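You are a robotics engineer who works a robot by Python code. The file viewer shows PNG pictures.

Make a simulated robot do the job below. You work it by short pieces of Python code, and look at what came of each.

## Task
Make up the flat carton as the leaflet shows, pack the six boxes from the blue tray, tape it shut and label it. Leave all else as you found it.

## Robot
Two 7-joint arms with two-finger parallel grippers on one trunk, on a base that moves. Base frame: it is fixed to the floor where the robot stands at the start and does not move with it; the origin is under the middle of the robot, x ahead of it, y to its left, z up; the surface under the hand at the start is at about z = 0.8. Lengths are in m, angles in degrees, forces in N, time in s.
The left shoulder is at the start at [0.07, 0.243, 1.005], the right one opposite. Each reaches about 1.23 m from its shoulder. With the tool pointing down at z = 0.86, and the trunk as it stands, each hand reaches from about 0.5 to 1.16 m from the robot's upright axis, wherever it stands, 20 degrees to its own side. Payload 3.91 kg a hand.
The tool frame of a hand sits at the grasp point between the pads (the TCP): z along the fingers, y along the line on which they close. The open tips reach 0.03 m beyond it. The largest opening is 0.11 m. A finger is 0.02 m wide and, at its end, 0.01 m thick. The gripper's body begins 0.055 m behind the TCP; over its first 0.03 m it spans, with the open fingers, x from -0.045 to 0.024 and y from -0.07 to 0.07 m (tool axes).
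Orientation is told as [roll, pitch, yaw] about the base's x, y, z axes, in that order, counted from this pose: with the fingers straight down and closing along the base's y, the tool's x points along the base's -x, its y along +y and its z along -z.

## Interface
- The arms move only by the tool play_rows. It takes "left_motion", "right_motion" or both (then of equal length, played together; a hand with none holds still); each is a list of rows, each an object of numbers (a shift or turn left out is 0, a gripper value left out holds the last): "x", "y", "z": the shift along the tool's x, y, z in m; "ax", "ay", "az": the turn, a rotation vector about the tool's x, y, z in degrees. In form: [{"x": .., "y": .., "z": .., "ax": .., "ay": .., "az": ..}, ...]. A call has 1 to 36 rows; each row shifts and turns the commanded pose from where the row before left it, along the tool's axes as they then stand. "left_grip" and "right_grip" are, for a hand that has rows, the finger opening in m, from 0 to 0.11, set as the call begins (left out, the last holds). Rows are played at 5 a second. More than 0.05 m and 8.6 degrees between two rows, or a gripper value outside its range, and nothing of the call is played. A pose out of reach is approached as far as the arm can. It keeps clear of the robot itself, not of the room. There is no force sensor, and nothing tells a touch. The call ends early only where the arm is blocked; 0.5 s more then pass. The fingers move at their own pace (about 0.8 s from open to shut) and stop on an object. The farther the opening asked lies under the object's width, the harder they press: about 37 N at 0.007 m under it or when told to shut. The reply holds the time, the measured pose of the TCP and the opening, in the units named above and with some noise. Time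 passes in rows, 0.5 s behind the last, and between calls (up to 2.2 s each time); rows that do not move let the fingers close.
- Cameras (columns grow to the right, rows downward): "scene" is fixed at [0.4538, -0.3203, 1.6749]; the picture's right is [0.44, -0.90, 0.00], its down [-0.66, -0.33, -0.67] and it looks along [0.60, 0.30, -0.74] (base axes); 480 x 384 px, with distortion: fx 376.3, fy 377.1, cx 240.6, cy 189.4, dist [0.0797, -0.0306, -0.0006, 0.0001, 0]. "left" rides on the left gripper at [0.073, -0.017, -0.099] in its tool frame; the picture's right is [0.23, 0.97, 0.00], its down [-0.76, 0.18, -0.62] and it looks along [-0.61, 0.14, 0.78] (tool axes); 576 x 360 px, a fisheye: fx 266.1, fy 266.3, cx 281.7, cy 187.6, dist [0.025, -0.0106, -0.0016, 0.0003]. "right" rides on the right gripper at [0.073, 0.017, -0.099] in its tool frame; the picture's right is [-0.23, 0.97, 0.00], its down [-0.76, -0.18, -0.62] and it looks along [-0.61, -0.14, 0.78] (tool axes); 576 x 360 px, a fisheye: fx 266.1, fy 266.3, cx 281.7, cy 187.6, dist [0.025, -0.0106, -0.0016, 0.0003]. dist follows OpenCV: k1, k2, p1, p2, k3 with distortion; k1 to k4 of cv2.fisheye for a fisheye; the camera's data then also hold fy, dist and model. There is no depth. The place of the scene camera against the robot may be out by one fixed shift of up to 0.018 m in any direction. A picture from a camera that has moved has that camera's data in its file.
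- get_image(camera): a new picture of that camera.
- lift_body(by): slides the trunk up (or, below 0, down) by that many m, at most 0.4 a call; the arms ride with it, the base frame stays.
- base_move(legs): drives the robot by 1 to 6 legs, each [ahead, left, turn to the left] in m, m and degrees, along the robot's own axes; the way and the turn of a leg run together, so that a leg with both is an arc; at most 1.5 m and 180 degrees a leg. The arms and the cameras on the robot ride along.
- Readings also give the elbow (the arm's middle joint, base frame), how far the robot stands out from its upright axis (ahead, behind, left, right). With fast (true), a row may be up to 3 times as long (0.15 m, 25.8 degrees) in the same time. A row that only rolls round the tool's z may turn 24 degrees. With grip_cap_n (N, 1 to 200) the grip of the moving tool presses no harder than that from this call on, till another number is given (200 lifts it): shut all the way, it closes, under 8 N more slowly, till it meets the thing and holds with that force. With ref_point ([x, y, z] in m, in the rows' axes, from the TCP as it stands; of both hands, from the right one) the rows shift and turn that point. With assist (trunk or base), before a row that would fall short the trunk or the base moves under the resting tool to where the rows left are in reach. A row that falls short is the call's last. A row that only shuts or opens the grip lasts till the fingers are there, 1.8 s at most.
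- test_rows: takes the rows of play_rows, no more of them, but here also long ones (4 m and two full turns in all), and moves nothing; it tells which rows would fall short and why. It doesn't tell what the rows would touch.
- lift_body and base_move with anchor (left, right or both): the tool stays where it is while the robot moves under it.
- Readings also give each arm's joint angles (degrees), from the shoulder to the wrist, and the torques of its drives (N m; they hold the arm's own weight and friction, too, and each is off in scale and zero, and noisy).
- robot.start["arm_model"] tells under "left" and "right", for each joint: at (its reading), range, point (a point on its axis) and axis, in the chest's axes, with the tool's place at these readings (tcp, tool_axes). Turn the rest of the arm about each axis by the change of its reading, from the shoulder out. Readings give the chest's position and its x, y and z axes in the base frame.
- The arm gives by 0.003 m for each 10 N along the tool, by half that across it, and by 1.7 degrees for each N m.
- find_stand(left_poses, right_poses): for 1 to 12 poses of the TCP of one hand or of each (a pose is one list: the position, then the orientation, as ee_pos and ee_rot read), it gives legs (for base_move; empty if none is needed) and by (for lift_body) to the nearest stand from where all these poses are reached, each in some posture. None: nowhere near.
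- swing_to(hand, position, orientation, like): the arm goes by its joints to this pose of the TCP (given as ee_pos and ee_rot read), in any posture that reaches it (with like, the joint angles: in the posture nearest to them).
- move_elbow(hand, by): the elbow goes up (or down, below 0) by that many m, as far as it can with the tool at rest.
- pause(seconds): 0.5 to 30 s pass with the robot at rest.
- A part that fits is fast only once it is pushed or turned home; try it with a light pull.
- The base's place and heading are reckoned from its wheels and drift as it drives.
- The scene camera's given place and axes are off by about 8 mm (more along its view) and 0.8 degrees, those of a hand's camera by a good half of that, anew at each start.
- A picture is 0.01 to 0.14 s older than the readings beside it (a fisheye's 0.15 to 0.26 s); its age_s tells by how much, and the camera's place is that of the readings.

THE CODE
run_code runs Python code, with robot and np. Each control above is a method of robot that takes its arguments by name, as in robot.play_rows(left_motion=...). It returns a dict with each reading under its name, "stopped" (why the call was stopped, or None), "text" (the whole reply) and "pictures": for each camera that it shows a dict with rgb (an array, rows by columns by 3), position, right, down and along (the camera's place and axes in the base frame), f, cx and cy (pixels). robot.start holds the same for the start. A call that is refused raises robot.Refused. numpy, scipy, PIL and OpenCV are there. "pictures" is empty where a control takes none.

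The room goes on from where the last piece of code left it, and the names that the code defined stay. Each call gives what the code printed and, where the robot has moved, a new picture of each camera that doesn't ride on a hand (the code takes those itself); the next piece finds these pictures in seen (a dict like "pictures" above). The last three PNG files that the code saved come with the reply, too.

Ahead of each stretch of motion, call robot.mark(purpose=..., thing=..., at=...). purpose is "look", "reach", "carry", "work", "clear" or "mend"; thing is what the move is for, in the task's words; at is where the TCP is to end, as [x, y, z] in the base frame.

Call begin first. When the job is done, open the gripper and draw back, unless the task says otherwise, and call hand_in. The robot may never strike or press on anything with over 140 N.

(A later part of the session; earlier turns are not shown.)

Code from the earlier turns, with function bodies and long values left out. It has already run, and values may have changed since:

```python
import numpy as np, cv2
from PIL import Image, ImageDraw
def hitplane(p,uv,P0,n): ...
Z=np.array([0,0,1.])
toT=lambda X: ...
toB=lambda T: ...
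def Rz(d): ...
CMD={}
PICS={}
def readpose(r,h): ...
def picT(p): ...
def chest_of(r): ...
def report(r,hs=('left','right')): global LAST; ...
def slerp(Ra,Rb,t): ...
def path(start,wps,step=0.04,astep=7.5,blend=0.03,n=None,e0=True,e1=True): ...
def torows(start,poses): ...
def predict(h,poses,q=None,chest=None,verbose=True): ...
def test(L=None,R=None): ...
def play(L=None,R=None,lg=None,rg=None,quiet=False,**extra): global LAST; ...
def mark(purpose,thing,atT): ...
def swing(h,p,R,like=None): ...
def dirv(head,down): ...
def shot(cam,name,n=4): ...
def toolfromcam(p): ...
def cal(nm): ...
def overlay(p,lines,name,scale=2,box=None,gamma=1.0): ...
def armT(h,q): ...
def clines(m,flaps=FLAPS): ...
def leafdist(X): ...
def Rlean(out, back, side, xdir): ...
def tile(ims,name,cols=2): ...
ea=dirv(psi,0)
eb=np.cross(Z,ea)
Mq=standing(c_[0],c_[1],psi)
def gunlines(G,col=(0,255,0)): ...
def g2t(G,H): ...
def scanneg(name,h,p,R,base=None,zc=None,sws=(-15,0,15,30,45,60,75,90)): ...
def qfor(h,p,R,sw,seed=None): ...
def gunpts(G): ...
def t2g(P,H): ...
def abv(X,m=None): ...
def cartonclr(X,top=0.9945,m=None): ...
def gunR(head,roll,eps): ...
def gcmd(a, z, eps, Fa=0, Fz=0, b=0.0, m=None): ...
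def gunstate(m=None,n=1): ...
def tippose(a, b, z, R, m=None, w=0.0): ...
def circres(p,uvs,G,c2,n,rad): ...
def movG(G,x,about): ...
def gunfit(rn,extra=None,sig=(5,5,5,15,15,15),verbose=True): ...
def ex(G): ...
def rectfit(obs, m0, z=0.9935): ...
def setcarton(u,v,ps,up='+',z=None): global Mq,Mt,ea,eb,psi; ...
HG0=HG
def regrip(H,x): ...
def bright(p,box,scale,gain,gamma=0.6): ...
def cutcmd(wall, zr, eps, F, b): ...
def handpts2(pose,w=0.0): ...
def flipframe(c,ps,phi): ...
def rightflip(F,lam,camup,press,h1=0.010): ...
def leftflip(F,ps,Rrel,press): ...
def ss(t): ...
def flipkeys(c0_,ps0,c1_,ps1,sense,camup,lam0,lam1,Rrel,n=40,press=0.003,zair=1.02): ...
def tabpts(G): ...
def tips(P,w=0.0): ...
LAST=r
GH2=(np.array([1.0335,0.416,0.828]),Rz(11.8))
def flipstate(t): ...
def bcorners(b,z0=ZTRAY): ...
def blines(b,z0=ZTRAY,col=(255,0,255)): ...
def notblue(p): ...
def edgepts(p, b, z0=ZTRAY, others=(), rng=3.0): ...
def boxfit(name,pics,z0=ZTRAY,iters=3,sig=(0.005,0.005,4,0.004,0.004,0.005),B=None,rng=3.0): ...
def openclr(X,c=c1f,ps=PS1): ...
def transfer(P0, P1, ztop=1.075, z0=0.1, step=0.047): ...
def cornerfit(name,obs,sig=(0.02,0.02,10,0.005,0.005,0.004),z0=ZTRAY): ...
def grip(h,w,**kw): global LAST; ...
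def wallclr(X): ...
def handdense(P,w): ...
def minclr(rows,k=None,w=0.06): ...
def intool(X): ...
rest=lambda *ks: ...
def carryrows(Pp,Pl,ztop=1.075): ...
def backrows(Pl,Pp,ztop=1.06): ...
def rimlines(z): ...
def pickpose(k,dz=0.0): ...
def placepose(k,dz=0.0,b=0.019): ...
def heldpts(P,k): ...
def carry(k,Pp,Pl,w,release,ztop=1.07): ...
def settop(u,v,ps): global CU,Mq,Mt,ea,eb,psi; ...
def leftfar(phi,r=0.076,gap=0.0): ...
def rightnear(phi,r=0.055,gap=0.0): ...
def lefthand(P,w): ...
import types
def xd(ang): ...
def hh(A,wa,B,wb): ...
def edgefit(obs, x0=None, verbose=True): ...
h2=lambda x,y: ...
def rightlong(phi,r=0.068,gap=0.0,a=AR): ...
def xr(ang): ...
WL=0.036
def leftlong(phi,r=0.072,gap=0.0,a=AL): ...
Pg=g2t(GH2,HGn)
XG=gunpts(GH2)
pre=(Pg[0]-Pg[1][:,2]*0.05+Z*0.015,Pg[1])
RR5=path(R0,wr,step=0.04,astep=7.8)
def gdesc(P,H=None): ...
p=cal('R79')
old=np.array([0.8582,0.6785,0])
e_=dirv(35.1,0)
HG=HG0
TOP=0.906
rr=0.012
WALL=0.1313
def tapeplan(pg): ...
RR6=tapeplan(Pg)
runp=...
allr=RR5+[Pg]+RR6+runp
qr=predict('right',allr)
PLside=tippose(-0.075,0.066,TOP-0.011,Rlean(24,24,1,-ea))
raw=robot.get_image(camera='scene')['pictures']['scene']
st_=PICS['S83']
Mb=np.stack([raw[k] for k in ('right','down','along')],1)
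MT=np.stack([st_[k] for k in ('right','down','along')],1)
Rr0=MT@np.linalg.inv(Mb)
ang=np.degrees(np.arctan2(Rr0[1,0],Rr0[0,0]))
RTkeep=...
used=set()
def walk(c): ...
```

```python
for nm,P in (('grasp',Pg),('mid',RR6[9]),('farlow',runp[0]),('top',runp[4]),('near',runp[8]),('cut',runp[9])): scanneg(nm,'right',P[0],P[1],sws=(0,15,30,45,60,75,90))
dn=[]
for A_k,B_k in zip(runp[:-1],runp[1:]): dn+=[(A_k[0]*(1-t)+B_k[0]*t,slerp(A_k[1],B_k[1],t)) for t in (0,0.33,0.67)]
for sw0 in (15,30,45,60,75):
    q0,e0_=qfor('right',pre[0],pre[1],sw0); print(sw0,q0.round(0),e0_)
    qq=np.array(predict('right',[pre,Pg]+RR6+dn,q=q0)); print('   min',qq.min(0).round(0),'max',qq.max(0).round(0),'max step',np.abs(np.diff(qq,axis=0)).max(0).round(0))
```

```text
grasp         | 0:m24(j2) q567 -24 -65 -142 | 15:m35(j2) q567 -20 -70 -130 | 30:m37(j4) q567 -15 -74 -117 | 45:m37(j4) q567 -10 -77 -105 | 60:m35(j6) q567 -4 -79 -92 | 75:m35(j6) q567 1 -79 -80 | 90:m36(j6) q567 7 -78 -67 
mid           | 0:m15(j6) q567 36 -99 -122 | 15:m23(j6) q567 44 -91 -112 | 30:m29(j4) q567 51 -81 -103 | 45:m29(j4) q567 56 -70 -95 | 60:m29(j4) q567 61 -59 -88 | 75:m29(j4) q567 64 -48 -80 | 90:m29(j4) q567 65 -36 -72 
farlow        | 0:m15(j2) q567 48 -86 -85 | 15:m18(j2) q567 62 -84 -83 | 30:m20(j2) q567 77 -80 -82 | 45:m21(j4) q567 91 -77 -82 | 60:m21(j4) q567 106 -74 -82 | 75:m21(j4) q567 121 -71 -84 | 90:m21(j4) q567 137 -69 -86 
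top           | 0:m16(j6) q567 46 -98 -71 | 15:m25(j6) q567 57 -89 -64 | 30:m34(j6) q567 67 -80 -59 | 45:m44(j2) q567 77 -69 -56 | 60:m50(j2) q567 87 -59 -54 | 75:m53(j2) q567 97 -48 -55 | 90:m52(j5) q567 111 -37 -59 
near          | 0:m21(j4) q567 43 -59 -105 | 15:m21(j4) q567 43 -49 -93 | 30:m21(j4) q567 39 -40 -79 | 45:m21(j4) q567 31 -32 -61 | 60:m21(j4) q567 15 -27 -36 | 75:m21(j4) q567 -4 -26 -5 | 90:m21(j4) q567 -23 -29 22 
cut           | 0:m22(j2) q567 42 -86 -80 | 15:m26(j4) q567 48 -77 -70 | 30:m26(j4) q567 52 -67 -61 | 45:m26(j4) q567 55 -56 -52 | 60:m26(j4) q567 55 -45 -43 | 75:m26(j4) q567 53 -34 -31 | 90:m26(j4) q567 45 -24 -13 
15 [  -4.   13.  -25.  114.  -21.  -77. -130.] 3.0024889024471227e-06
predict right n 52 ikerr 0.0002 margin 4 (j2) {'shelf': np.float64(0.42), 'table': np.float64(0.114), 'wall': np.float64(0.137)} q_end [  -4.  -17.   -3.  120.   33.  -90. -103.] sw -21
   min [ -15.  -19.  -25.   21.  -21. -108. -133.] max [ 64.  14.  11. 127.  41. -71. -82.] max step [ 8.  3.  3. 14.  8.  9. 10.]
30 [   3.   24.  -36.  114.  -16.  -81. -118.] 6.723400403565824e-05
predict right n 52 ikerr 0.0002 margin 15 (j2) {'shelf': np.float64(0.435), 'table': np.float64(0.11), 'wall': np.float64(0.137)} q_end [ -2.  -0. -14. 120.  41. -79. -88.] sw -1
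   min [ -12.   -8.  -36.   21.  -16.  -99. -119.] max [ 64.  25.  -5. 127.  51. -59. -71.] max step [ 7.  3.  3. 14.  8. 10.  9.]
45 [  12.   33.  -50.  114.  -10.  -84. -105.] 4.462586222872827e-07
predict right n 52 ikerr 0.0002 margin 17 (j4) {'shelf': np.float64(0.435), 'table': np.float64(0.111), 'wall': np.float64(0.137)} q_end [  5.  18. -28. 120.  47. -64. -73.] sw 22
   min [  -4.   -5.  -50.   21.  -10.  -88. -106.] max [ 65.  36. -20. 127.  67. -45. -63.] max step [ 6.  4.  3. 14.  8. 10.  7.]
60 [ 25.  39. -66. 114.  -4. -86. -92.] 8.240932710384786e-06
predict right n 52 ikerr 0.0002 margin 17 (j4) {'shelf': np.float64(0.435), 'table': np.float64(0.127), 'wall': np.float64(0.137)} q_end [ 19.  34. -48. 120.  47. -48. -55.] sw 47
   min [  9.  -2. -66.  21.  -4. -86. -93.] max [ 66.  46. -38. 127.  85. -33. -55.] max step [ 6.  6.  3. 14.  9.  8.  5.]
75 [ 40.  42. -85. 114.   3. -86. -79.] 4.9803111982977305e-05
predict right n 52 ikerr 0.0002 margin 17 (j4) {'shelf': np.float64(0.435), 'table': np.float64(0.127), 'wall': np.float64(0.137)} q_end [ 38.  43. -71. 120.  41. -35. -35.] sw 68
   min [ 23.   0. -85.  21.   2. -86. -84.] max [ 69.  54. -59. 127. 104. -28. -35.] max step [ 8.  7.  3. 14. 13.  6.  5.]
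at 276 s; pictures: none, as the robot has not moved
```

```python
R0=CMD['right']
up=[(R0[0]+Z*0.022-eb*0.004,R0[1]),(R0[0]+Z*0.05-eb*0.025,R0[1]),(R0[0]+Z*0.07-eb*0.055,R0[1])]
qu=predict('right',up)[-1]
pre=(Pg[0]-Pg[1][:,2]*0.06+Z*0.02,Pg[1]); qpre,_=qfor('right',pre[0],pre[1],55); print(qu.round(0),qpre.round(0))
for t in np.linspace(0,1,11):
    q=np.array(qu)*(1-t)+qpre*t; p_,R_,Pj=armT('right',q); X=handdense((p_,R_),0.056)
    print(p_.round(3),R_[:,2].round(2),'hh %.3f'%hh(CMD['left'],WL,(p_,R_),0.056),'carton %.3f'%cartonclr(X,0.906),'gun %.3f leaf %.3f low %.3f'%(np.linalg.norm(X[:,None]-XG[None],axis=2).min(),leafdist(X).min(),X[:,2].min()),'elbow',Pj[3].round(2))
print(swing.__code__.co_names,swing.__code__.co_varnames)
```

```text
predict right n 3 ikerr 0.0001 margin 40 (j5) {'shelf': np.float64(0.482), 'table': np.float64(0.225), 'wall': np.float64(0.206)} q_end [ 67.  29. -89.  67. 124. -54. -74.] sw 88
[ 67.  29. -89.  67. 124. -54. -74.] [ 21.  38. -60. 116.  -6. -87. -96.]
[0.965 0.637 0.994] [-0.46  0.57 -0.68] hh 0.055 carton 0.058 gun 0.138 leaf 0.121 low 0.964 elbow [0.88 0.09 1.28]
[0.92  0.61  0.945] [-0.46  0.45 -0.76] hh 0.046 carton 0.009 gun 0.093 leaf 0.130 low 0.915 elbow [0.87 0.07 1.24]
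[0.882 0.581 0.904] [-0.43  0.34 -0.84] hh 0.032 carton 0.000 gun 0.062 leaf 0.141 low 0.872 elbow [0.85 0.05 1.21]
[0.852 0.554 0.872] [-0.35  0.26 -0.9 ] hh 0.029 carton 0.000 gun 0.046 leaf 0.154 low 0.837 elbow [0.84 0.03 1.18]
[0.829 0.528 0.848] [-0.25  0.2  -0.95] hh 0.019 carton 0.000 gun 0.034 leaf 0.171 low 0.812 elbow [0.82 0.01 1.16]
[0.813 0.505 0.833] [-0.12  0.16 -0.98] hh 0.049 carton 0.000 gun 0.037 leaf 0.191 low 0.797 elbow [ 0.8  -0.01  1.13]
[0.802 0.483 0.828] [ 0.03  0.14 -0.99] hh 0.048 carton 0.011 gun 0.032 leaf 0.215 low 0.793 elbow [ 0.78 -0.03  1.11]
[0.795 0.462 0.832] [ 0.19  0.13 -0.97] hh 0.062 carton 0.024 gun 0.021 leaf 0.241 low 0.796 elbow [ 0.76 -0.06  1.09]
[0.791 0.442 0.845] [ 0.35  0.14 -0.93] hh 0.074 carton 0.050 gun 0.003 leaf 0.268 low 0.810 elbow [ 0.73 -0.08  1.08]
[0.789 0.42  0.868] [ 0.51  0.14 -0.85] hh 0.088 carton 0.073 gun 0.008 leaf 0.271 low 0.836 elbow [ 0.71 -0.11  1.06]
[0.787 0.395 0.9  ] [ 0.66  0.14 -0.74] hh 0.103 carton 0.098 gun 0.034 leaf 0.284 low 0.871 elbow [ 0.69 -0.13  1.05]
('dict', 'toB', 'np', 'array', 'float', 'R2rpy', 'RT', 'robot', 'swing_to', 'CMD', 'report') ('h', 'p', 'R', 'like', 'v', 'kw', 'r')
at 276 s; pictures: none, as the robot has not moved
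```

```python
pre=(Pg[0]-Pg[1][:,2]*0.055+Z*0.015,Pg[1])
wr=[(R0[0]+Z*0.035-eb*0.025,slerp(R0[1],Pg[1],0.06)),(np.array([0.925,0.53,0.985]),slerp(R0[1],Pg[1],0.42)),(np.array([0.82,0.415,0.945]),slerp(R0[1],Pg[1],0.82)),pre]
RR5=path(R0,wr,step=0.04,astep=7.8)
print(np.round([hh(CMD['left'],WL,B,0.056) for B in RR5],3)); predict('right',RR5)
mark('reach','tape gun',Pg[0])
r=play(R=RR5,rg=0.056)
shot('right','R84',3); shot('left','L73',3); shot('scene','S84',3)
overlay(cal('R84'),gunlines(GH2),'a.png',scale=2); overlay(cal('L73'),clines(Mq),'b.png',scale=2,gamma=0.7)
print(r['text'])
```

```text
[0.042 0.044 0.044 0.057 0.064 0.069 0.064 0.056 0.062 0.059 0.073 0.074 0.087 0.099 0.101 0.104]
predict right n 16 ikerr 0.0000 margin 11 (j3) {'shelf': np.float64(0.484), 'table': np.float64(0.183), 'wall': np.float64(0.235)} q_end [  81.   30. -136.  115.   20.  -79.  -41.] sw 118
t 279.9 stopped: None
  right p [0.7905 0.3955 0.8946] z [ 0.66  0.14 -0.74] w 0.056  err [-0.3  0.1  3.2] mm [ 0.1 -0.2 -0.1] deg
     q [  73.5   35.9 -124.9  116.4   15.7  -83.   -50.9] sw 107 elbow [0.89 0.02 1.32] tau [28.46, 6.49, 13.34, 5.8, -0.47, -0.13, 0.15]
time_s: 279.9
left_ee_pos: [1.0351, -0.1801, 0.9346]
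left_ee_rot: [0.0, -25.2, -12.5]
left_gripper_width: 0.0353
left_joint angles: [26.4, 14.7, -41.1, 96.5, 10.6, -88.2, 44.3]
left_joint torques: [20.38, 2.25, 7.06, 8.09, 0.67, 0.03, -0.15]
left_elbow: [0.683, 0.2484, 1.0035]
right_ee_pos: [0.8212, -0.3271, 0.8946]
right_ee_rot: [-0.1, 42.2, 143.3]
right_gripper_width: 0.056
right_joint angles: [73.5, 35.9, -124.9, 116.4, 15.7, -83.0, -50.9]
right_joint torques: [28.46, 6.49, 13.34, 5.8, -0.47, -0.13, 0.15]
right_elbow: [0.6041, -0.6526, 1.3161]
right joints allow a turn about the tool's z of: [320.0, -140.0]
trunk travel left (down, up): [-0.91, 0.03]
robot x, y, heading: [0.2643, -0.0046, -15.5]
stands out: [0.808, 0.27, 0.446, 0.631]
chest position: [0.2775, -0.0089, 1.4643]
chest axes: [[0.9629, -0.2697, -0.0068], [0.2697, 0.963, 0.0011], [0.0063, -0.0029, 1.0]]
at 280 s; pictures: scene, a.png, b.png
```

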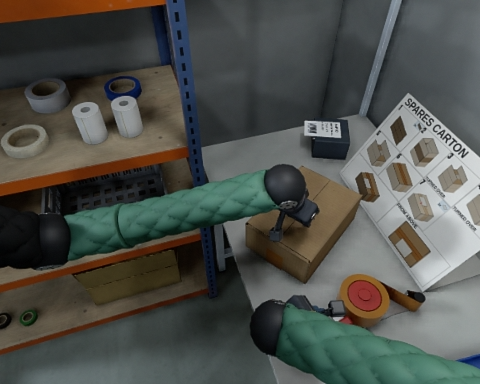

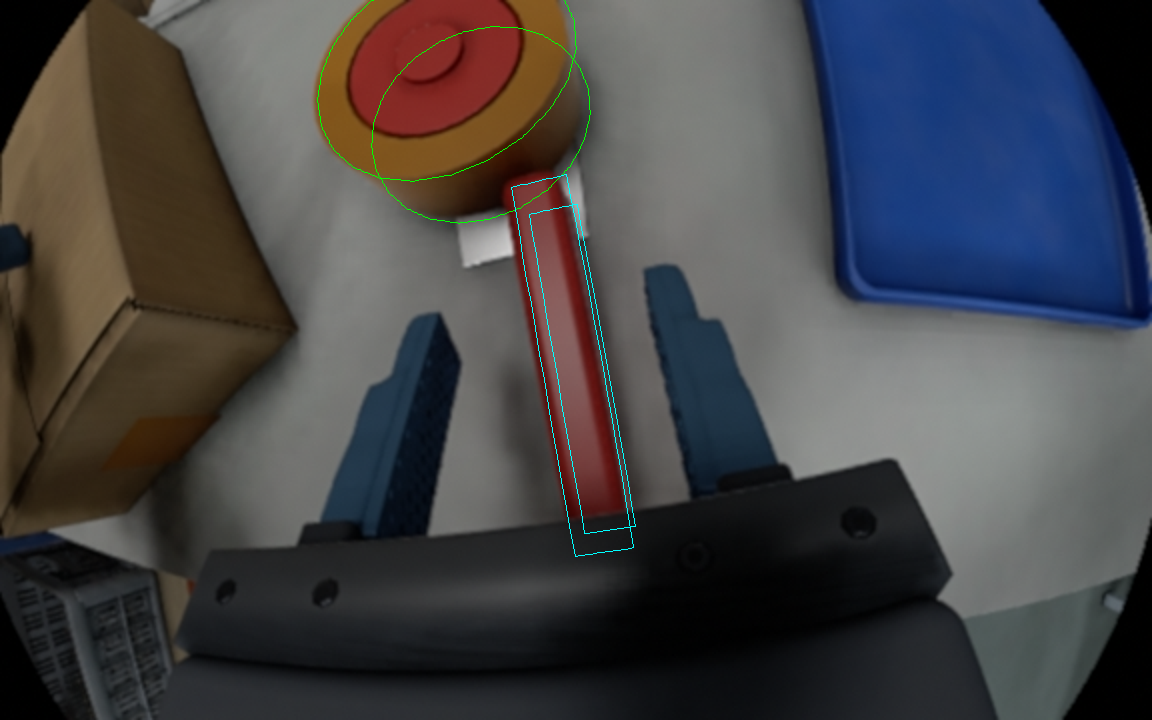

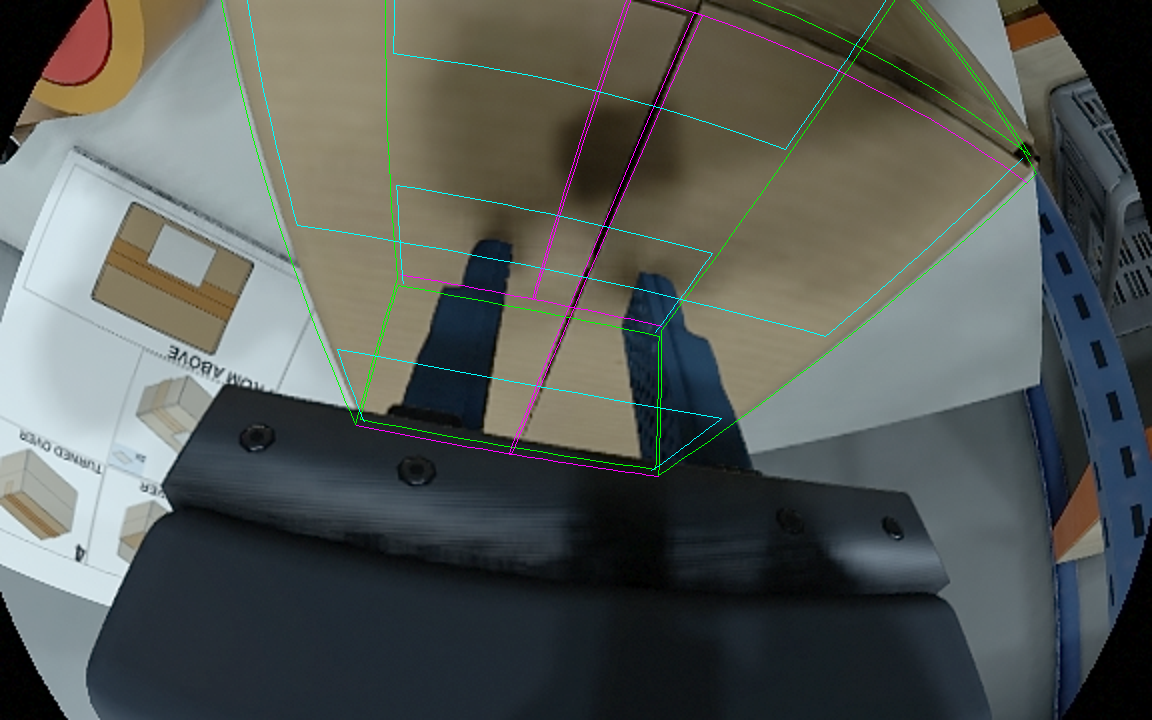

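```python
r=robot.move_elbow(hand='right',by=-0.265); LAST=r; report(r,('right',))
print(r['right_joint angles'],r['right_elbow'])
shot('right','R85',3); overlay(cal('R85'),gunlines(GH2),'a.png',scale=2)
```

```text
t 283.0 stopped: None
  right p [0.7906 0.3948 0.8949] z [ 0.66  0.13 -0.74] w 0.056  err [-0.2 -0.6  3.5] mm [-0.  -0.2 -0.2] deg
     q [ 21.   38.1 -61.  116.1  -5.8 -86.8 -95.5] sw 56 elbow [ 0.69 -0.13  1.06] tau [18.79, 14.97, 11.23, 11.65, -0.66, 0.28, -0.01]
[21.0, 38.1, -61.0, 116.1, -5.8, -86.8, -95.5] [0.3593, -0.6008, 1.0564]
at 283 s; pictures: scene, a.png
```

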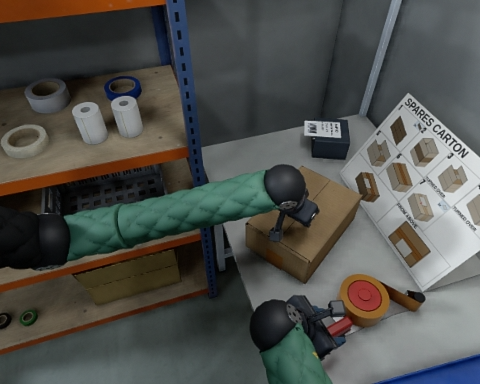

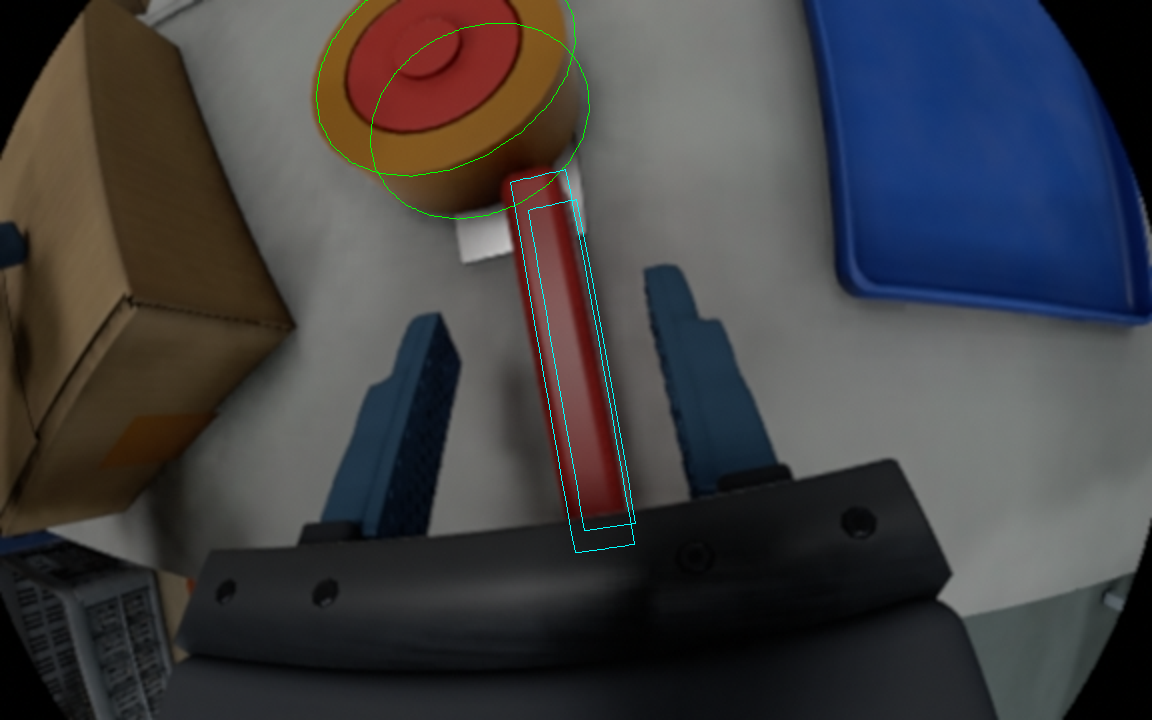

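```python
Pg2=(Pg[0]-Z*0.004+GH2[1][:,1]*0.0015,Pg[1])
rows_=path(CMD['right'],[Pg2],step=0.035); print(len(rows_))
r=play(R=rows_)
shot('right','R86',2)
r=grip('right',0.0)
report(r,('right',))
shot('right','R87',4)
tile([overlay(cal('R86'),gunlines(GH2),None,scale=1),overlay(cal('R87'),gunlines(GH2),None,scale=1)],'b.png')
HG=HG0
Gf=gunfit('R87',sig=(6,0.3,6,0.2,8,0.3)); pt_,Rt_=toolfromcam(PICS['R87']); HGf=(Gf[1].T@(pt_-Gf[0]),Gf[1].T@Rt_); print(Gf,HGf,HG0,sep='\n')
overlay(cal('R87'),gunlines(Gf),'a.png',scale=2)
```

```text
3
t 284.1 stopped: None
  right p [0.8273 0.4039 0.8332] z [ 0.66  0.14 -0.74] w 0.056  err [ 0.8 -0.5  1.7] mm [-0.  -0.2 -0.1] deg
     q [ 20.9  36.4 -60.8 106.9  -6.8 -79.2 -95.1] sw 57 elbow [ 0.68 -0.12  1.05] tau [18.46, 16.1, 10.19, 11.37, -0.58, 0.28, 0.12]
right width 0.0216 t None
t 285.7 stopped: None
  right p [0.8282 0.4049 0.8334] z [ 0.66  0.13 -0.74] w 0.0216  err [1.7 0.4 1.9] mm [ 0.  -0.1 -0.3] deg
     q [ 21.   36.3 -60.8 106.9  -6.6 -79.3 -95.2] sw 57 elbow [ 0.68 -0.12  1.05] tau [18.53, 16.36, 12.12, 12.54, -0.77, 0.24, -0.02]
gunfit [ 1.8 -0.1  3.9  0.  -0.1 -0.1] sd [0.6 0.3 1.4 0.2 0.6 0.2] rms 0.42 [ 0.5  0.5  0.1  0.6 -0.1 -0.4  0.3 -0.2  0.6  0.2 -0.  -0.4]
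(array([1.0371451 , 0.41212201, 0.8326381 ]), array([[ 0.98349214, -0.18095084,  0.00005786],
       [ 0.18095051,  0.98348957, -0.0022767 ],
       [ 0.00035506,  0.00224959,  0.99999741]]))
(array([-0.20535002,  0.03105722,  0.00141469]), array([[ 0.74365601,  0.01941329,  0.66828053],
       [ 0.01488864, -0.99981132,  0.0124762 ],
       [ 0.66839664,  0.00067179, -0.74380473]]))
(array([-0.20352618,  0.03099977,  0.0053    ]), array([[ 0.74303164,  0.01745241,  0.66902869],
       [ 0.01296967, -0.9998477 ,  0.01167794],
       [ 0.66913061,  0.        , -0.74314483]]))
at 286 s; pictures: scene, b.png, a.png
```

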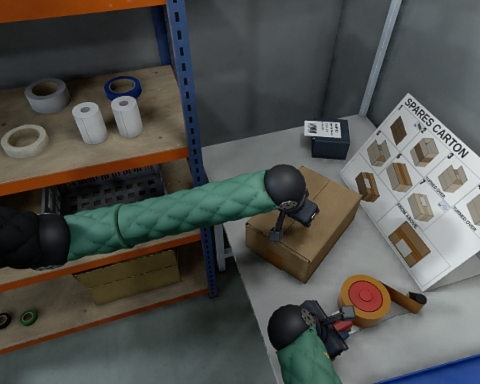

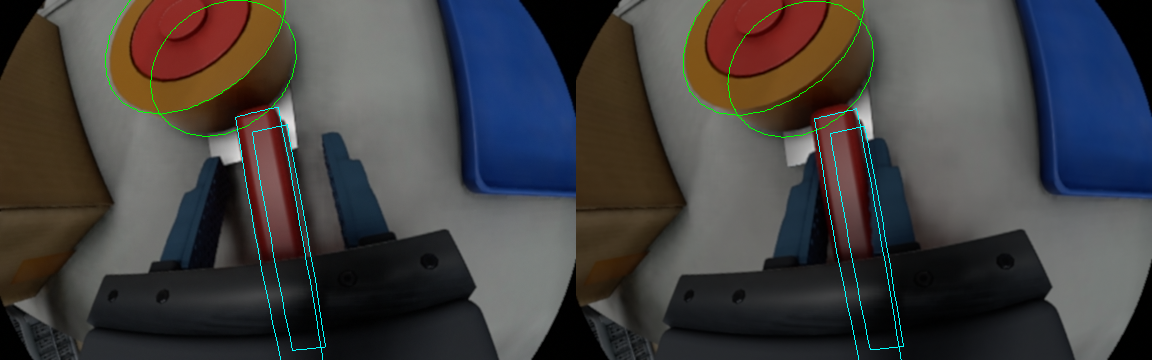

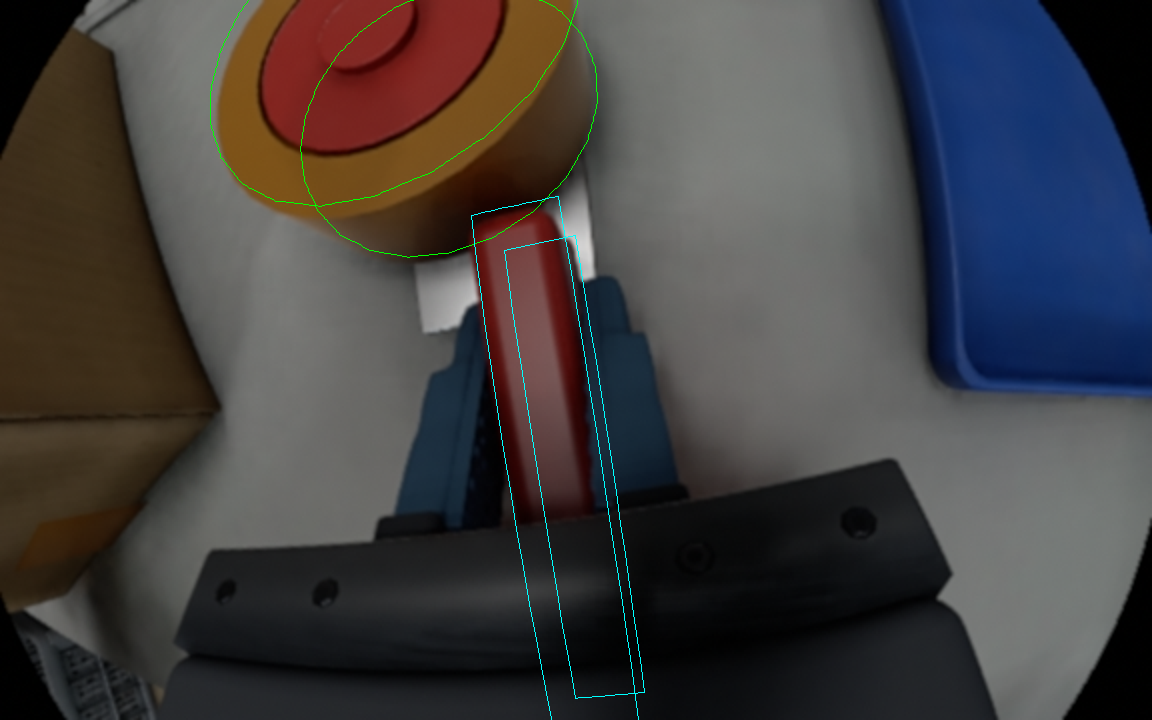

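```python
L_=[k for k,p in PICS.items() if k[0]=='R' and 'grip' in p and 0.02<p['grip']['right']<0.024]; print(L_)
HG=HG0
for k in L_:
    try:
        Gk=gunfit(k,sig=(6,0.3,6,0.2,8,0.3),verbose=False); a_,b_=toolfromcam(PICS[k]); print(k,(Gk[1].T@(a_-Gk[0])*1000).round(1),np.degrees(np.arcsin(-(Gk[1].T@b_)[2,2])).round(1))
    except Exception as e: print(k,e)
ims=[Image.fromarray(PICS[k]['rgb']) for k in (L_[0],L_[1],'R87')]
tile([i.crop((80,0,380,260)).resize((600,520)) for i in ims],'a.png',cols=3)
```

```text
['R38', 'R39', 'R40', 'R41', 'R42', 'R43', 'R45', 'R46', 'R47', 'R48', 'R49', 'R50', 'R87']
R38 [-204.1   31.2    6. ] 48.4
R39 [-202.8   31.2    4.1] 47.6
R40 [-202.6   31.1    3.5] 47.6
R41 [-202.6   31.1    2.8] 46.9
R42 [-202.8   31.1    3.6] 47.3
R43 [-203.1   31.     4.3] 47.6
R45 [-193.4   31.2    8.2] 52.8
R46 [-193.2   31.2    8.2] 52.8
R47 [-193.4   31.3    8.3] 52.8
R48 [-193.5   32.5    9.2] 54.0
R49 [-192.6   31.3    7.5] 52.1
R50 [-193.7   31.3    8.9] 52.6
R87 [-205.4   31.1    1.4] 48.1
at 286 s; pictures: a.png
```

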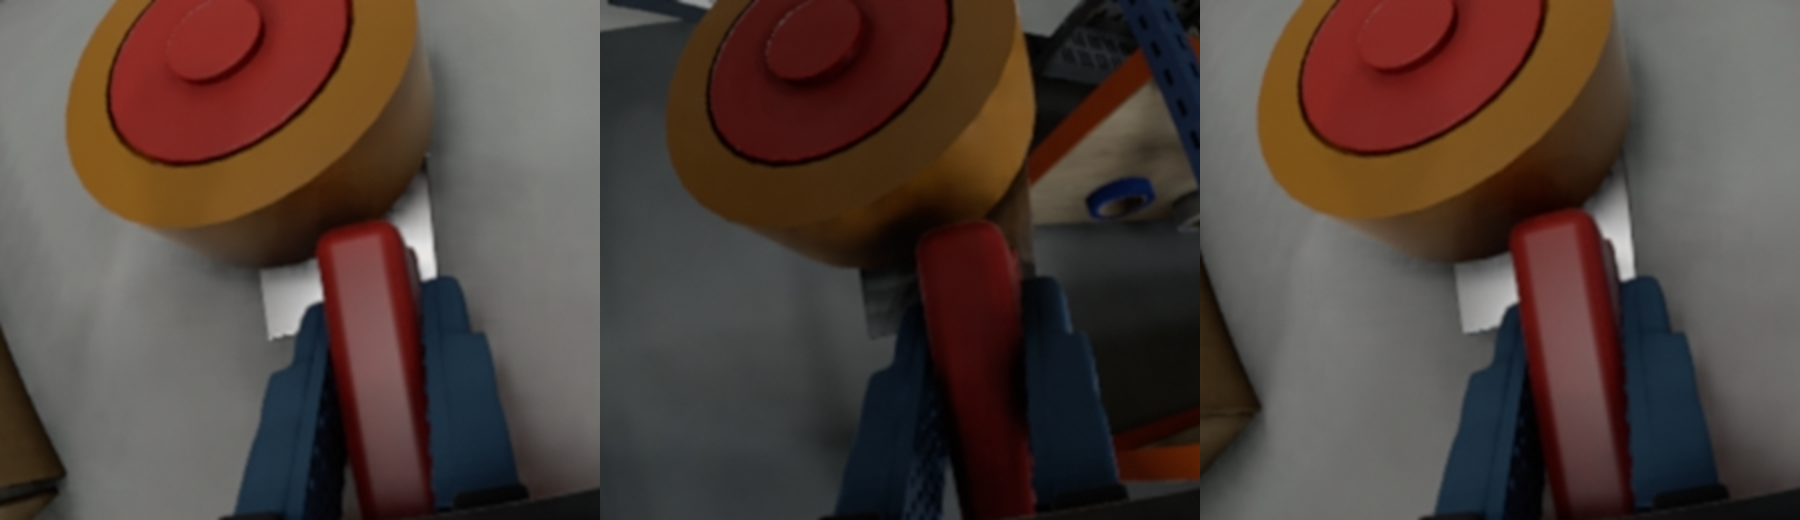

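```python
HG=(np.array([-0.2050,0.0310,0.0030]),HG0[1])
def tapeplan(pg):
    keys=[((1.033,0.43,0.905),(14,18,10)),((1.02,0.50,0.96),(24,55,35)),((1.0,0.63,0.975),(32,82,66))]
    wr=[(pg[0]+Z*0.04,pg[1])]+[g2t((np.array(p),gunR(*o)),HG) for p,o in keys]+[gcmd(WALL+rr+0.012,0.945,90)]
    return path(pg,wr,step=0.04,astep=7.5)
RR6=tapeplan(CMD['right'])
runp=[gcmd(WALL+rr+0.01,0.90,91),gcmd(WALL+rr+0.01,0.851,91),gcmd(WALL+rr,0.851,91),gcmd(WALL+rr,0.906,90),gcmd(WALL,0.918,88),gcmd(0.07,0.918,84),gcmd(0.015,0.918,80)]
qr=predict('right',RR6+runp); XL=lefthand(CMD['left'],WL)
for k,(P,q) in enumerate(zip(RR6+runp,qr)):
    G=t2g(P,HG); X=gunpts(G); Hh=handpts2(P,0.02)
    print(k,G[0].round(3),'carton %.3f/%.3f leaf %.3f/%.3f low %.3f left %.3f/%.3f'%(cartonclr(X,TOP),cartonclr(Hh,TOP),leafdist(X).min(),leafdist(Hh).min(),X[:,2].min()-0.8,np.linalg.norm(XL[:,None]-X[None],axis=2).min(),np.linalg.norm(XL[:,None]-Hh[None],axis=2).min()),q.round(0),armT('right',q)[2][3].round(2))
test(None,RR6+runp)
```

```text
predict right n 28 ikerr 0.0001 margin 24 (j2) {'shelf': np.float64(0.433), 'table': np.float64(0.141), 'wall': np.float64(0.159)} q_end [ 41.  16. -37.  87.  72. -76. -58.] sw 36
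0 [1.034 0.412 0.846] carton 0.079/0.080 leaf 0.049/0.293 low 0.018 left 0.145/0.110 [ 21.  37. -61. 108.  -5. -80. -96.] [ 0.69 -0.12  1.05]
1 [1.034 0.415 0.874] carton 0.076/0.090 leaf 0.060/0.306 low 0.045 left 0.125/0.110 [ 22.  38. -59. 111.  -1. -81. -97.] [ 0.69 -0.13  1.06]
2 [1.035 0.42  0.887] carton 0.072/0.109 leaf 0.065/0.310 low 0.057 left 0.118/0.109 [ 22.  40. -55. 114.   6. -77. -96.] [ 0.7  -0.14  1.07]
3 [1.034 0.428 0.9  ] carton 0.069/0.130 leaf 0.071/0.311 low 0.070 left 0.110/0.105 [ 22.  41. -52. 117.  13. -74. -96.] [ 0.7  -0.15  1.08]
4 [1.035 0.436 0.91 ] carton 0.080/0.150 leaf 0.077/0.309 low 0.079 left 0.100/0.106 [ 22.  42. -49. 118.  21. -72. -95.] [ 0.71 -0.16  1.09]
5 [1.035 0.446 0.917] carton 0.096/0.173 leaf 0.083/0.303 low 0.087 left 0.099/0.114 [ 23.  42. -46. 118.  29. -70. -94.] [ 0.72 -0.16  1.09]
6 [1.033 0.458 0.926] carton 0.113/0.198 leaf 0.091/0.298 low 0.097 left 0.094/0.113 [ 24.  43. -43. 118.  37. -69. -94.] [ 0.72 -0.16  1.1 ]
7 [1.03  0.471 0.936] carton 0.126/0.220 leaf 0.095/0.292 low 0.108 left 0.093/0.121 [ 25.  42. -40. 117.  45. -68. -93.] [ 0.73 -0.15  1.1 ]
8 [1.026 0.485 0.947] carton 0.134/0.238 leaf 0.102/0.288 low 0.121 left 0.100/0.136 [ 26.  42. -37. 116.  52. -66. -92.] [ 0.73 -0.15  1.1 ]
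9 [1.021 0.505 0.957] carton 0.126/0.248 leaf 0.107/0.278 low 0.133 left 0.109/0.153 [ 26.  41. -35. 115.  59. -65. -92.] [ 0.74 -0.14  1.1 ]
10 [1.02  0.525 0.958] carton 0.110/0.254 leaf 0.107/0.263 low 0.137 left 0.109/0.155 [ 30.  38. -34. 111.  63. -69. -88.] [ 0.75 -0.1   1.1 ]
11 [1.017 0.551 0.959] carton 0.090/0.260 leaf 0.107/0.246 low 0.139 left 0.100/0.151 [ 33.  34. -34. 106.  66. -71. -84.] [ 0.76 -0.06  1.1 ]
12 [1.013 0.577 0.962] carton 0.070/0.266 leaf 0.111/0.230 low 0.144 left 0.092/0.147 [ 36.  31. -33. 102.  69. -73. -80.] [ 0.77 -0.02  1.1 ]
13 [1.007 0.604 0.967] carton 0.056/0.272 leaf 0.117/0.216 low 0.152 left 0.095/0.148 [ 39.  27. -33.  97.  72. -75. -76.] [0.78 0.02 1.1 ]
14 [0.999 0.632 0.971] carton 0.052/0.276 leaf 0.123/0.203 low 0.157 left 0.106/0.156 [ 42.  24. -32.  91.  74. -76. -72.] [0.78 0.05 1.11]
15 [0.999 0.661 0.966] carton 0.046/0.272 leaf 0.120/0.187 low 0.152 left 0.121/0.159 [ 45.  20. -33.  84.  75. -78. -71.] [0.79 0.1  1.13]
16 [0.997 0.689 0.958] carton 0.040/0.259 leaf 0.117/0.170 low 0.146 left 0.140/0.168 [ 49.  17. -34.  76.  75. -79. -70.] [0.79 0.14 1.14]
17 [0.995 0.718 0.952] carton 0.034/0.247 leaf 0.106/0.154 low 0.140 left 0.153/0.184 [ 52.  13. -35.  68.  76. -80. -69.] [0.79 0.19 1.16]
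18 [0.993 0.747 0.948] carton 0.031/0.237 leaf 0.096/0.138 low 0.136 left 0.168/0.206 [ 56.   9. -36.  58.  77. -81. -70.] [0.79 0.23 1.19]
19 [0.992 0.768 0.946] carton 0.032/0.232 leaf 0.088/0.127 low 0.134 left 0.177/0.222 [ 60.   5. -36.  49.  78. -82. -71.] [0.79 0.27 1.22]
20 [0.991 0.776 0.945] carton 0.034/0.230 leaf 0.085/0.123 low 0.133 left 0.182/0.229 [ 61.   4. -36.  45.  78. -82. -72.] [0.79 0.28 1.23]
21 [0.989 0.775 0.9  ] carton 0.010/0.186 leaf 0.062/0.098 low 0.088 left 0.175/0.208 [ 61.   2. -36.  40.  78. -80. -76.] [0.78 0.29 1.23]
22 [0.989 0.775 0.851] carton 0.010/0.139 leaf 0.038/0.073 low 0.039 left 0.182/0.187 [ 60.   1. -36.  34.  78. -78. -80.] [0.77 0.3  1.22]
23 [0.981 0.769 0.851] carton 0.000/0.138 leaf 0.045/0.080 low 0.039 left 0.173/0.178 [ 58.   2. -36.  38.  78. -78. -78.] [0.77 0.29 1.21]
24 [0.981 0.769 0.906] carton 0.000/0.191 leaf 0.074/0.111 low 0.094 left 0.165/0.199 [ 58.   4. -36.  46.  78. -80. -73.] [0.78 0.27 1.21]
25 [0.971 0.762 0.918] carton 0.000/0.202 leaf 0.093/0.132 low 0.106 left 0.154/0.189 [ 56.   6. -36.  54.  77. -80. -70.] [0.78 0.25 1.19]
26 [0.922 0.727 0.918] carton 0.000/0.201 leaf 0.145/0.188 low 0.106 left 0.093/0.120 [ 48.  12. -37.  73.  74. -78. -63.] [0.77 0.18 1.13]
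27 [0.877 0.695 0.918] carton 0.000/0.199 leaf 0.192/0.240 low 0.106 left 0.039/0.062 [ 41.  16. -37.  87.  72. -76. -58.] [0.75 0.12 1.09]
predict right n 28 ikerr 0.0001 margin 24 (j2) {'shelf': np.float64(0.433), 'table': np.float64(0.141), 'wall': np.float64(0.159)} q_end [ 41.  16. -37.  87.  72. -76. -58.] sw 36
every row is in reach
at 286 s; pictures: scene
```

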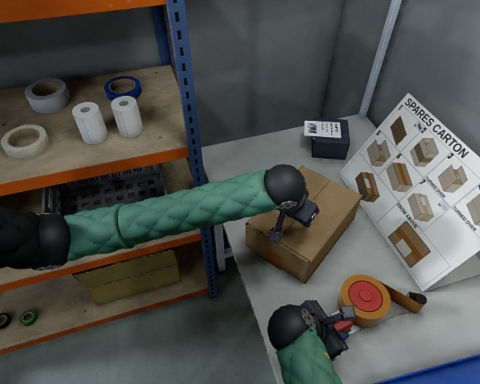

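```python
mark('carry','tape gun',RR6[-1][0])
r=play(R=RR6)
shot('right','R88',4); shot('left','L74',4); shot('scene','S85',4)
Gs_=gunstate()
Gk=gunfit('R88',sig=(6,0.3,6,0.2,8,0.3)); a_,b_=toolfromcam(PICS['R88']); print((Gk[1].T@(a_-Gk[0])*1000).round(1),np.degrees(np.arcsin(-(Gk[1].T@b_)[2,2])).round(1))
overlay(cal('S85'),clines(Mq)+gunlines(Gs_[1]),'a.png',scale=5,box=(230,80,430,280))
overlay(cal('R88'),clines(Mq)+gunlines(Gs_[1]),'b.png',scale=2); overlay(cal('L74'),gunlines(Gs_[1]),'c.png',scale=2,gamma=0.7)
```

```text
t 290.4 stopped: None
  right p [1.0191 0.7927 1.1546] z [-0.41  0.62 -0.67] w 0.0216  err [1.3 0.6 4.6] mm [ 0.2 -0.8 -0.3] deg
     q [ 60.1   5.  -35.4  49.8  77.1 -82.  -69.3] sw 33 elbow [0.79 0.27 1.22] tau [46.97, -1.08, 10.98, 12.5, 0.8, 0.5, -0.19]
  cmd  roller a 155.3 b -0.0 z 945.0 eps 90.0
  cam  roller a 160.8 b -0.1 z 948.1 eps 89.4
  read roller a 159.4 b -1.1 z 949.2 eps 89.3
gunfit [-0.6 -0.1  2.9  0.   0.4 -0.1] sd [0.6 0.3 1.3 0.2 0.5 0.2] rms 0.35 [ 0.1  0.3  0.   0.   0.9  0.1 -0.1 -0.3  0.5  0.1  0.1 -0.4]
[-204.4   31.1    0.1] 47.6
at 290 s; pictures: scene, a.png, b.png, c.png
```

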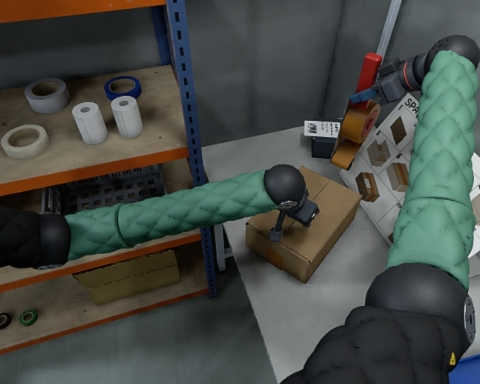

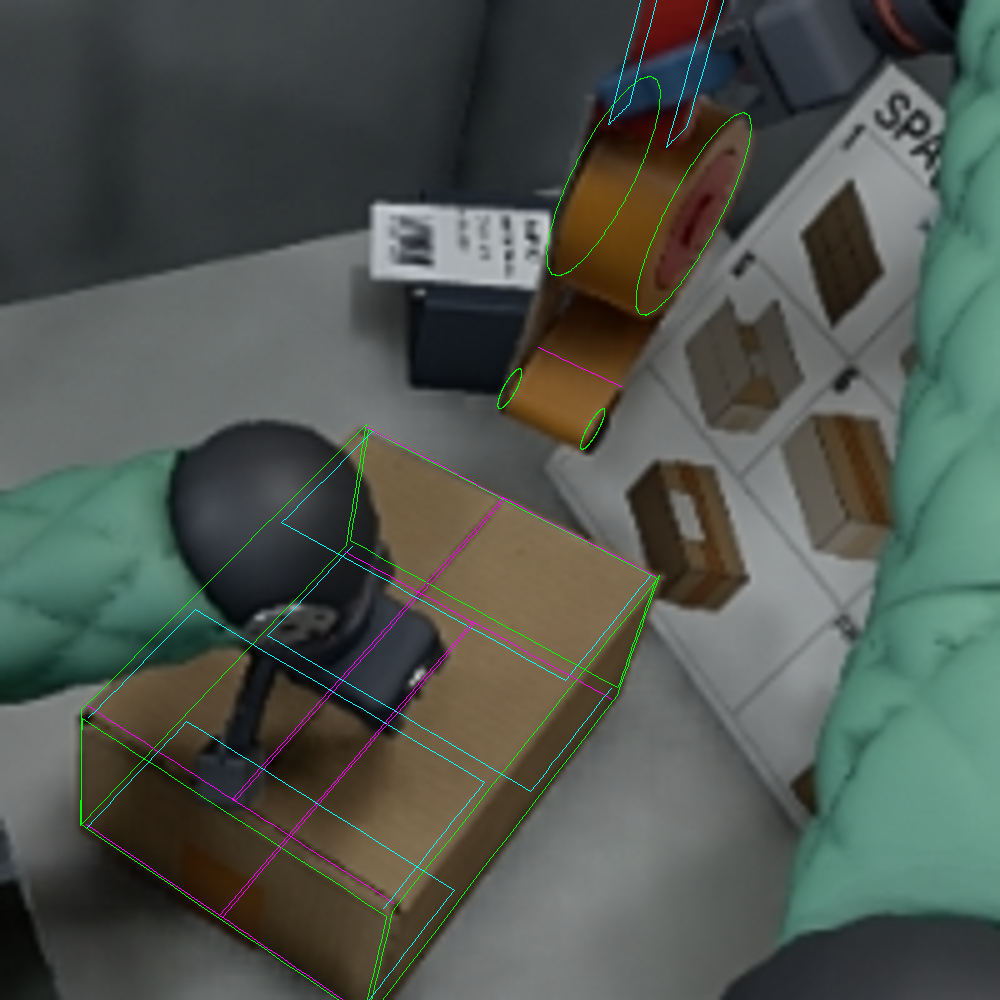

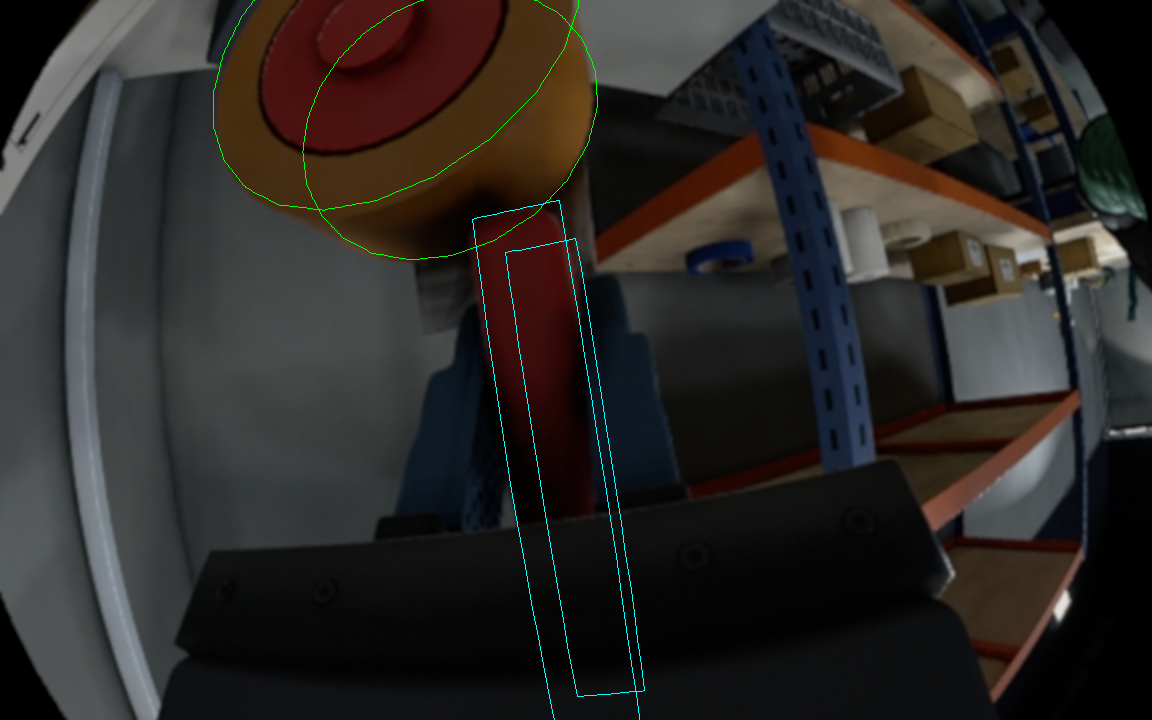

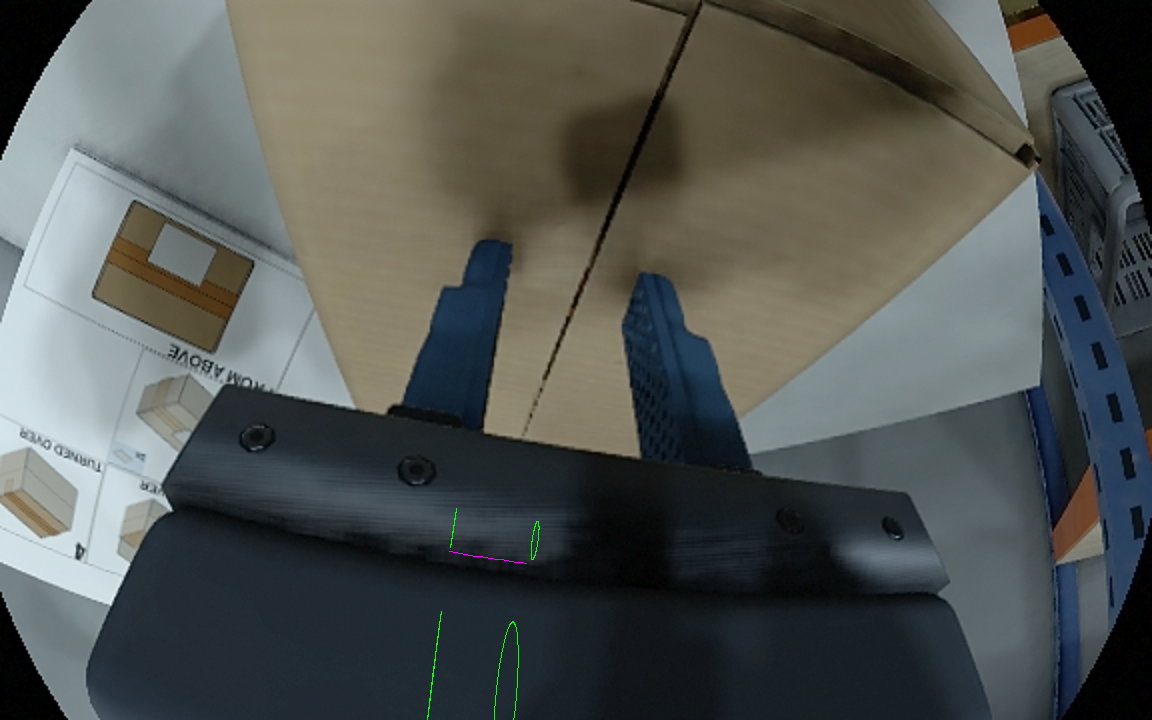

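```python
BA,BZ=-0.004,-0.003
def gc(a,z,eps,Fa=0,Fz=0,b=0.0): return gcmd(a+BA,z+BZ,eps,Fa=Fa,Fz=Fz,b=b)
rows_=[gc(WALL+rr+0.012,0.925,90.3),gc(WALL+rr+0.011,0.89,91),gc(WALL+rr+0.010,0.862,91.5),gc(WALL+rr+0.007,0.849,92),gc(WALL+rr+0.001,0.848,92),gc(WALL+rr,0.848,92,Fa=2.5),gc(WALL+rr,0.848,92,Fa=5.5)]
mark('work','tape along the top seam',rows_[-1][0])
r=play(R=rows_)
Gs_=gunstate(); shot('scene','S86',4); shot('left','L75',2)
overlay(cal('S86'),clines(Mq)+gunlines(Gs_[1]),'a.png',scale=5,box=(230,80,430,280))
```

```text
t 292.3 stopped: None
  right p [1.007  0.7838 1.0527] z [-0.42  0.61 -0.67] w 0.0216  err [2.5 1.4 2.6] mm [ 1.6 -2.   0.2] deg
     q [ 55.2   4.1 -35.   46.6  75.9 -78.4 -75.6] sw 32 elbow [0.77 0.27 1.18] tau [40.49, -2.69, 7.7, 14.12, 1.33, -1.18, 0.59]
  cmd  roller a 131.7 b -0.0 z 846.3 eps 92.0
  cam  roller a 145.2 b 0.6 z 847.7 eps 89.6
  read roller a 143.6 b 0.0 z 847.4 eps 89.5
at 292 s; pictures: scene, a.png
```

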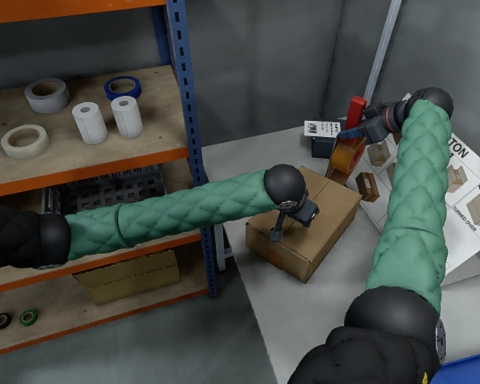

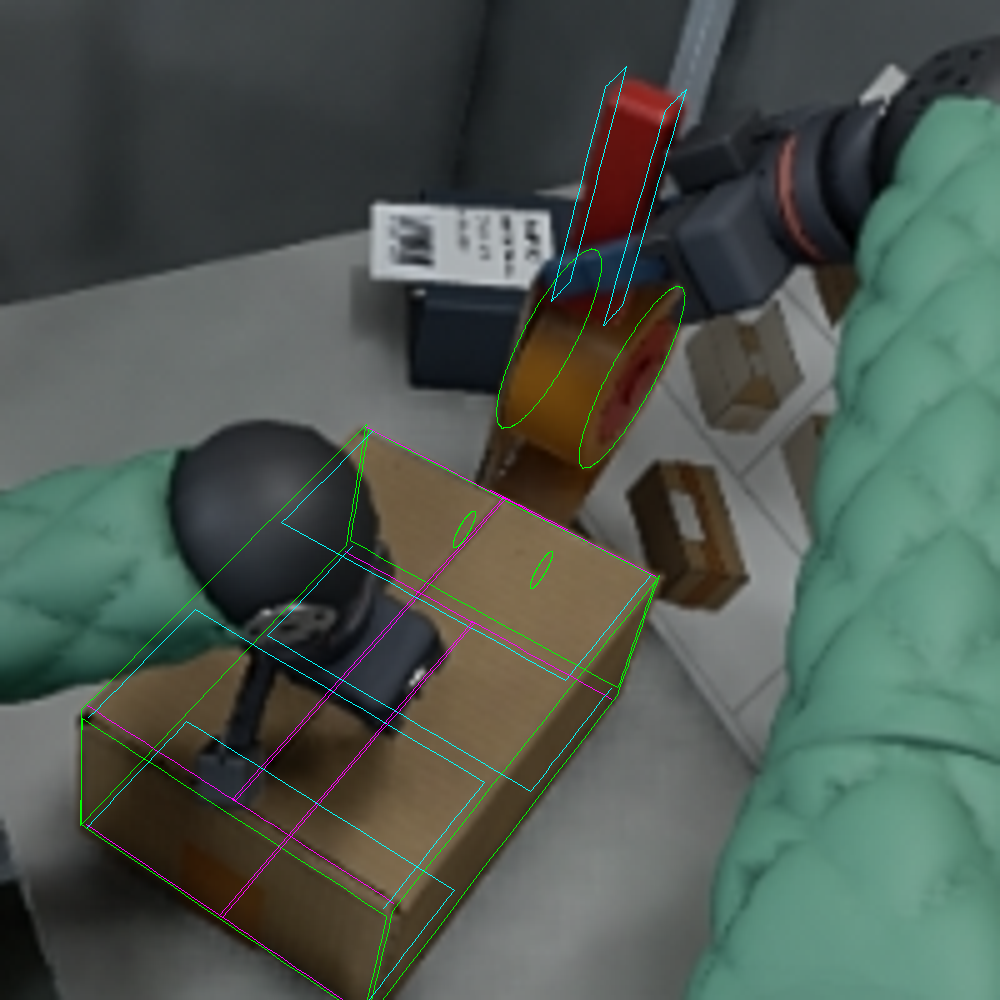

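```python
WF=0.1320; ZT=0.9055
rows_=[gc(WF+rr,z,92,Fa=5.5) for z in (0.856,0.870,0.884,0.896,0.9045)]
for th,Fn in ((25,6),(50,8),(72,11),(90,13)):
    t=np.radians(th); rows_.append(gc(WF-0.001+(rr+0.001*np.cos(t))*np.cos(t),ZT+rr*np.sin(t),92-th*0.03,Fa=Fn*np.cos(t),Fz=Fn*np.sin(t)))
for a in (0.118,0.10,0.078,0.056,0.036,0.021,0.014): rows_.append(gc(a,ZT+0.0115,np.interp(a,[0.014,0.13],[82,89]),Fz=14.5))
for P in rows_: print(abv(t2g(P,HG)[0]).round(4))
r=play(R=rows_)
Gs_=gunstate(); shot('scene','S87',4); shot('left','L76',3); shot('right','R89',2)
overlay(cal('S87'),gunlines(Gs_[1]),'a.png',scale=5,box=(230,80,430,280)); overlay(cal('L76'),clines(Mq,[]),'c.png',scale=2,gamma=0.7)
```

```text
[ 0.1324 -0.      0.8543]
[ 0.1324 -0.      0.8683]
[ 0.1324 -0.      0.8823]
[ 0.1324 -0.      0.8943]
[ 0.1324 -0.      0.9028]
[0.1317 0.0001 0.9081]
[0.1292 0.0003 0.9112]
[0.128  0.0006 0.912 ]
[0.1293 0.0007 0.9114]
[0.1162 0.0008 0.9106]
[0.0979 0.0008 0.9107]
[0.0755 0.0008 0.9107]
[0.0531 0.0008 0.9108]
[0.0328 0.0008 0.9108]
[0.0175 0.0008 0.9109]
[0.0103 0.0008 0.9109]
t 295.9 stopped: None
  right p [0.8774 0.6918 1.1241] z [-0.34  0.67 -0.66] w 0.0216  err [1.2 0.5 5.9] mm [ 0.1 -0.3 -0.1] deg
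     q [ 41.2  15.7 -35.7  88.2  71.1 -77.9 -56.7] sw 35 elbow [0.75 0.12 1.09] tau [31.26, 5.76, 9.57, 9.58, 0.14, 0.25, 0.27]
  cmd  roller a 10.3 b 0.8 z 910.9 eps 82.0
  cam  roller a 12.4 b 1.3 z 915.8 eps 81.8
  read roller a 12.6 b 0.2 z 916.8 eps 81.7
at 296 s; pictures: scene, a.png, c.png
```

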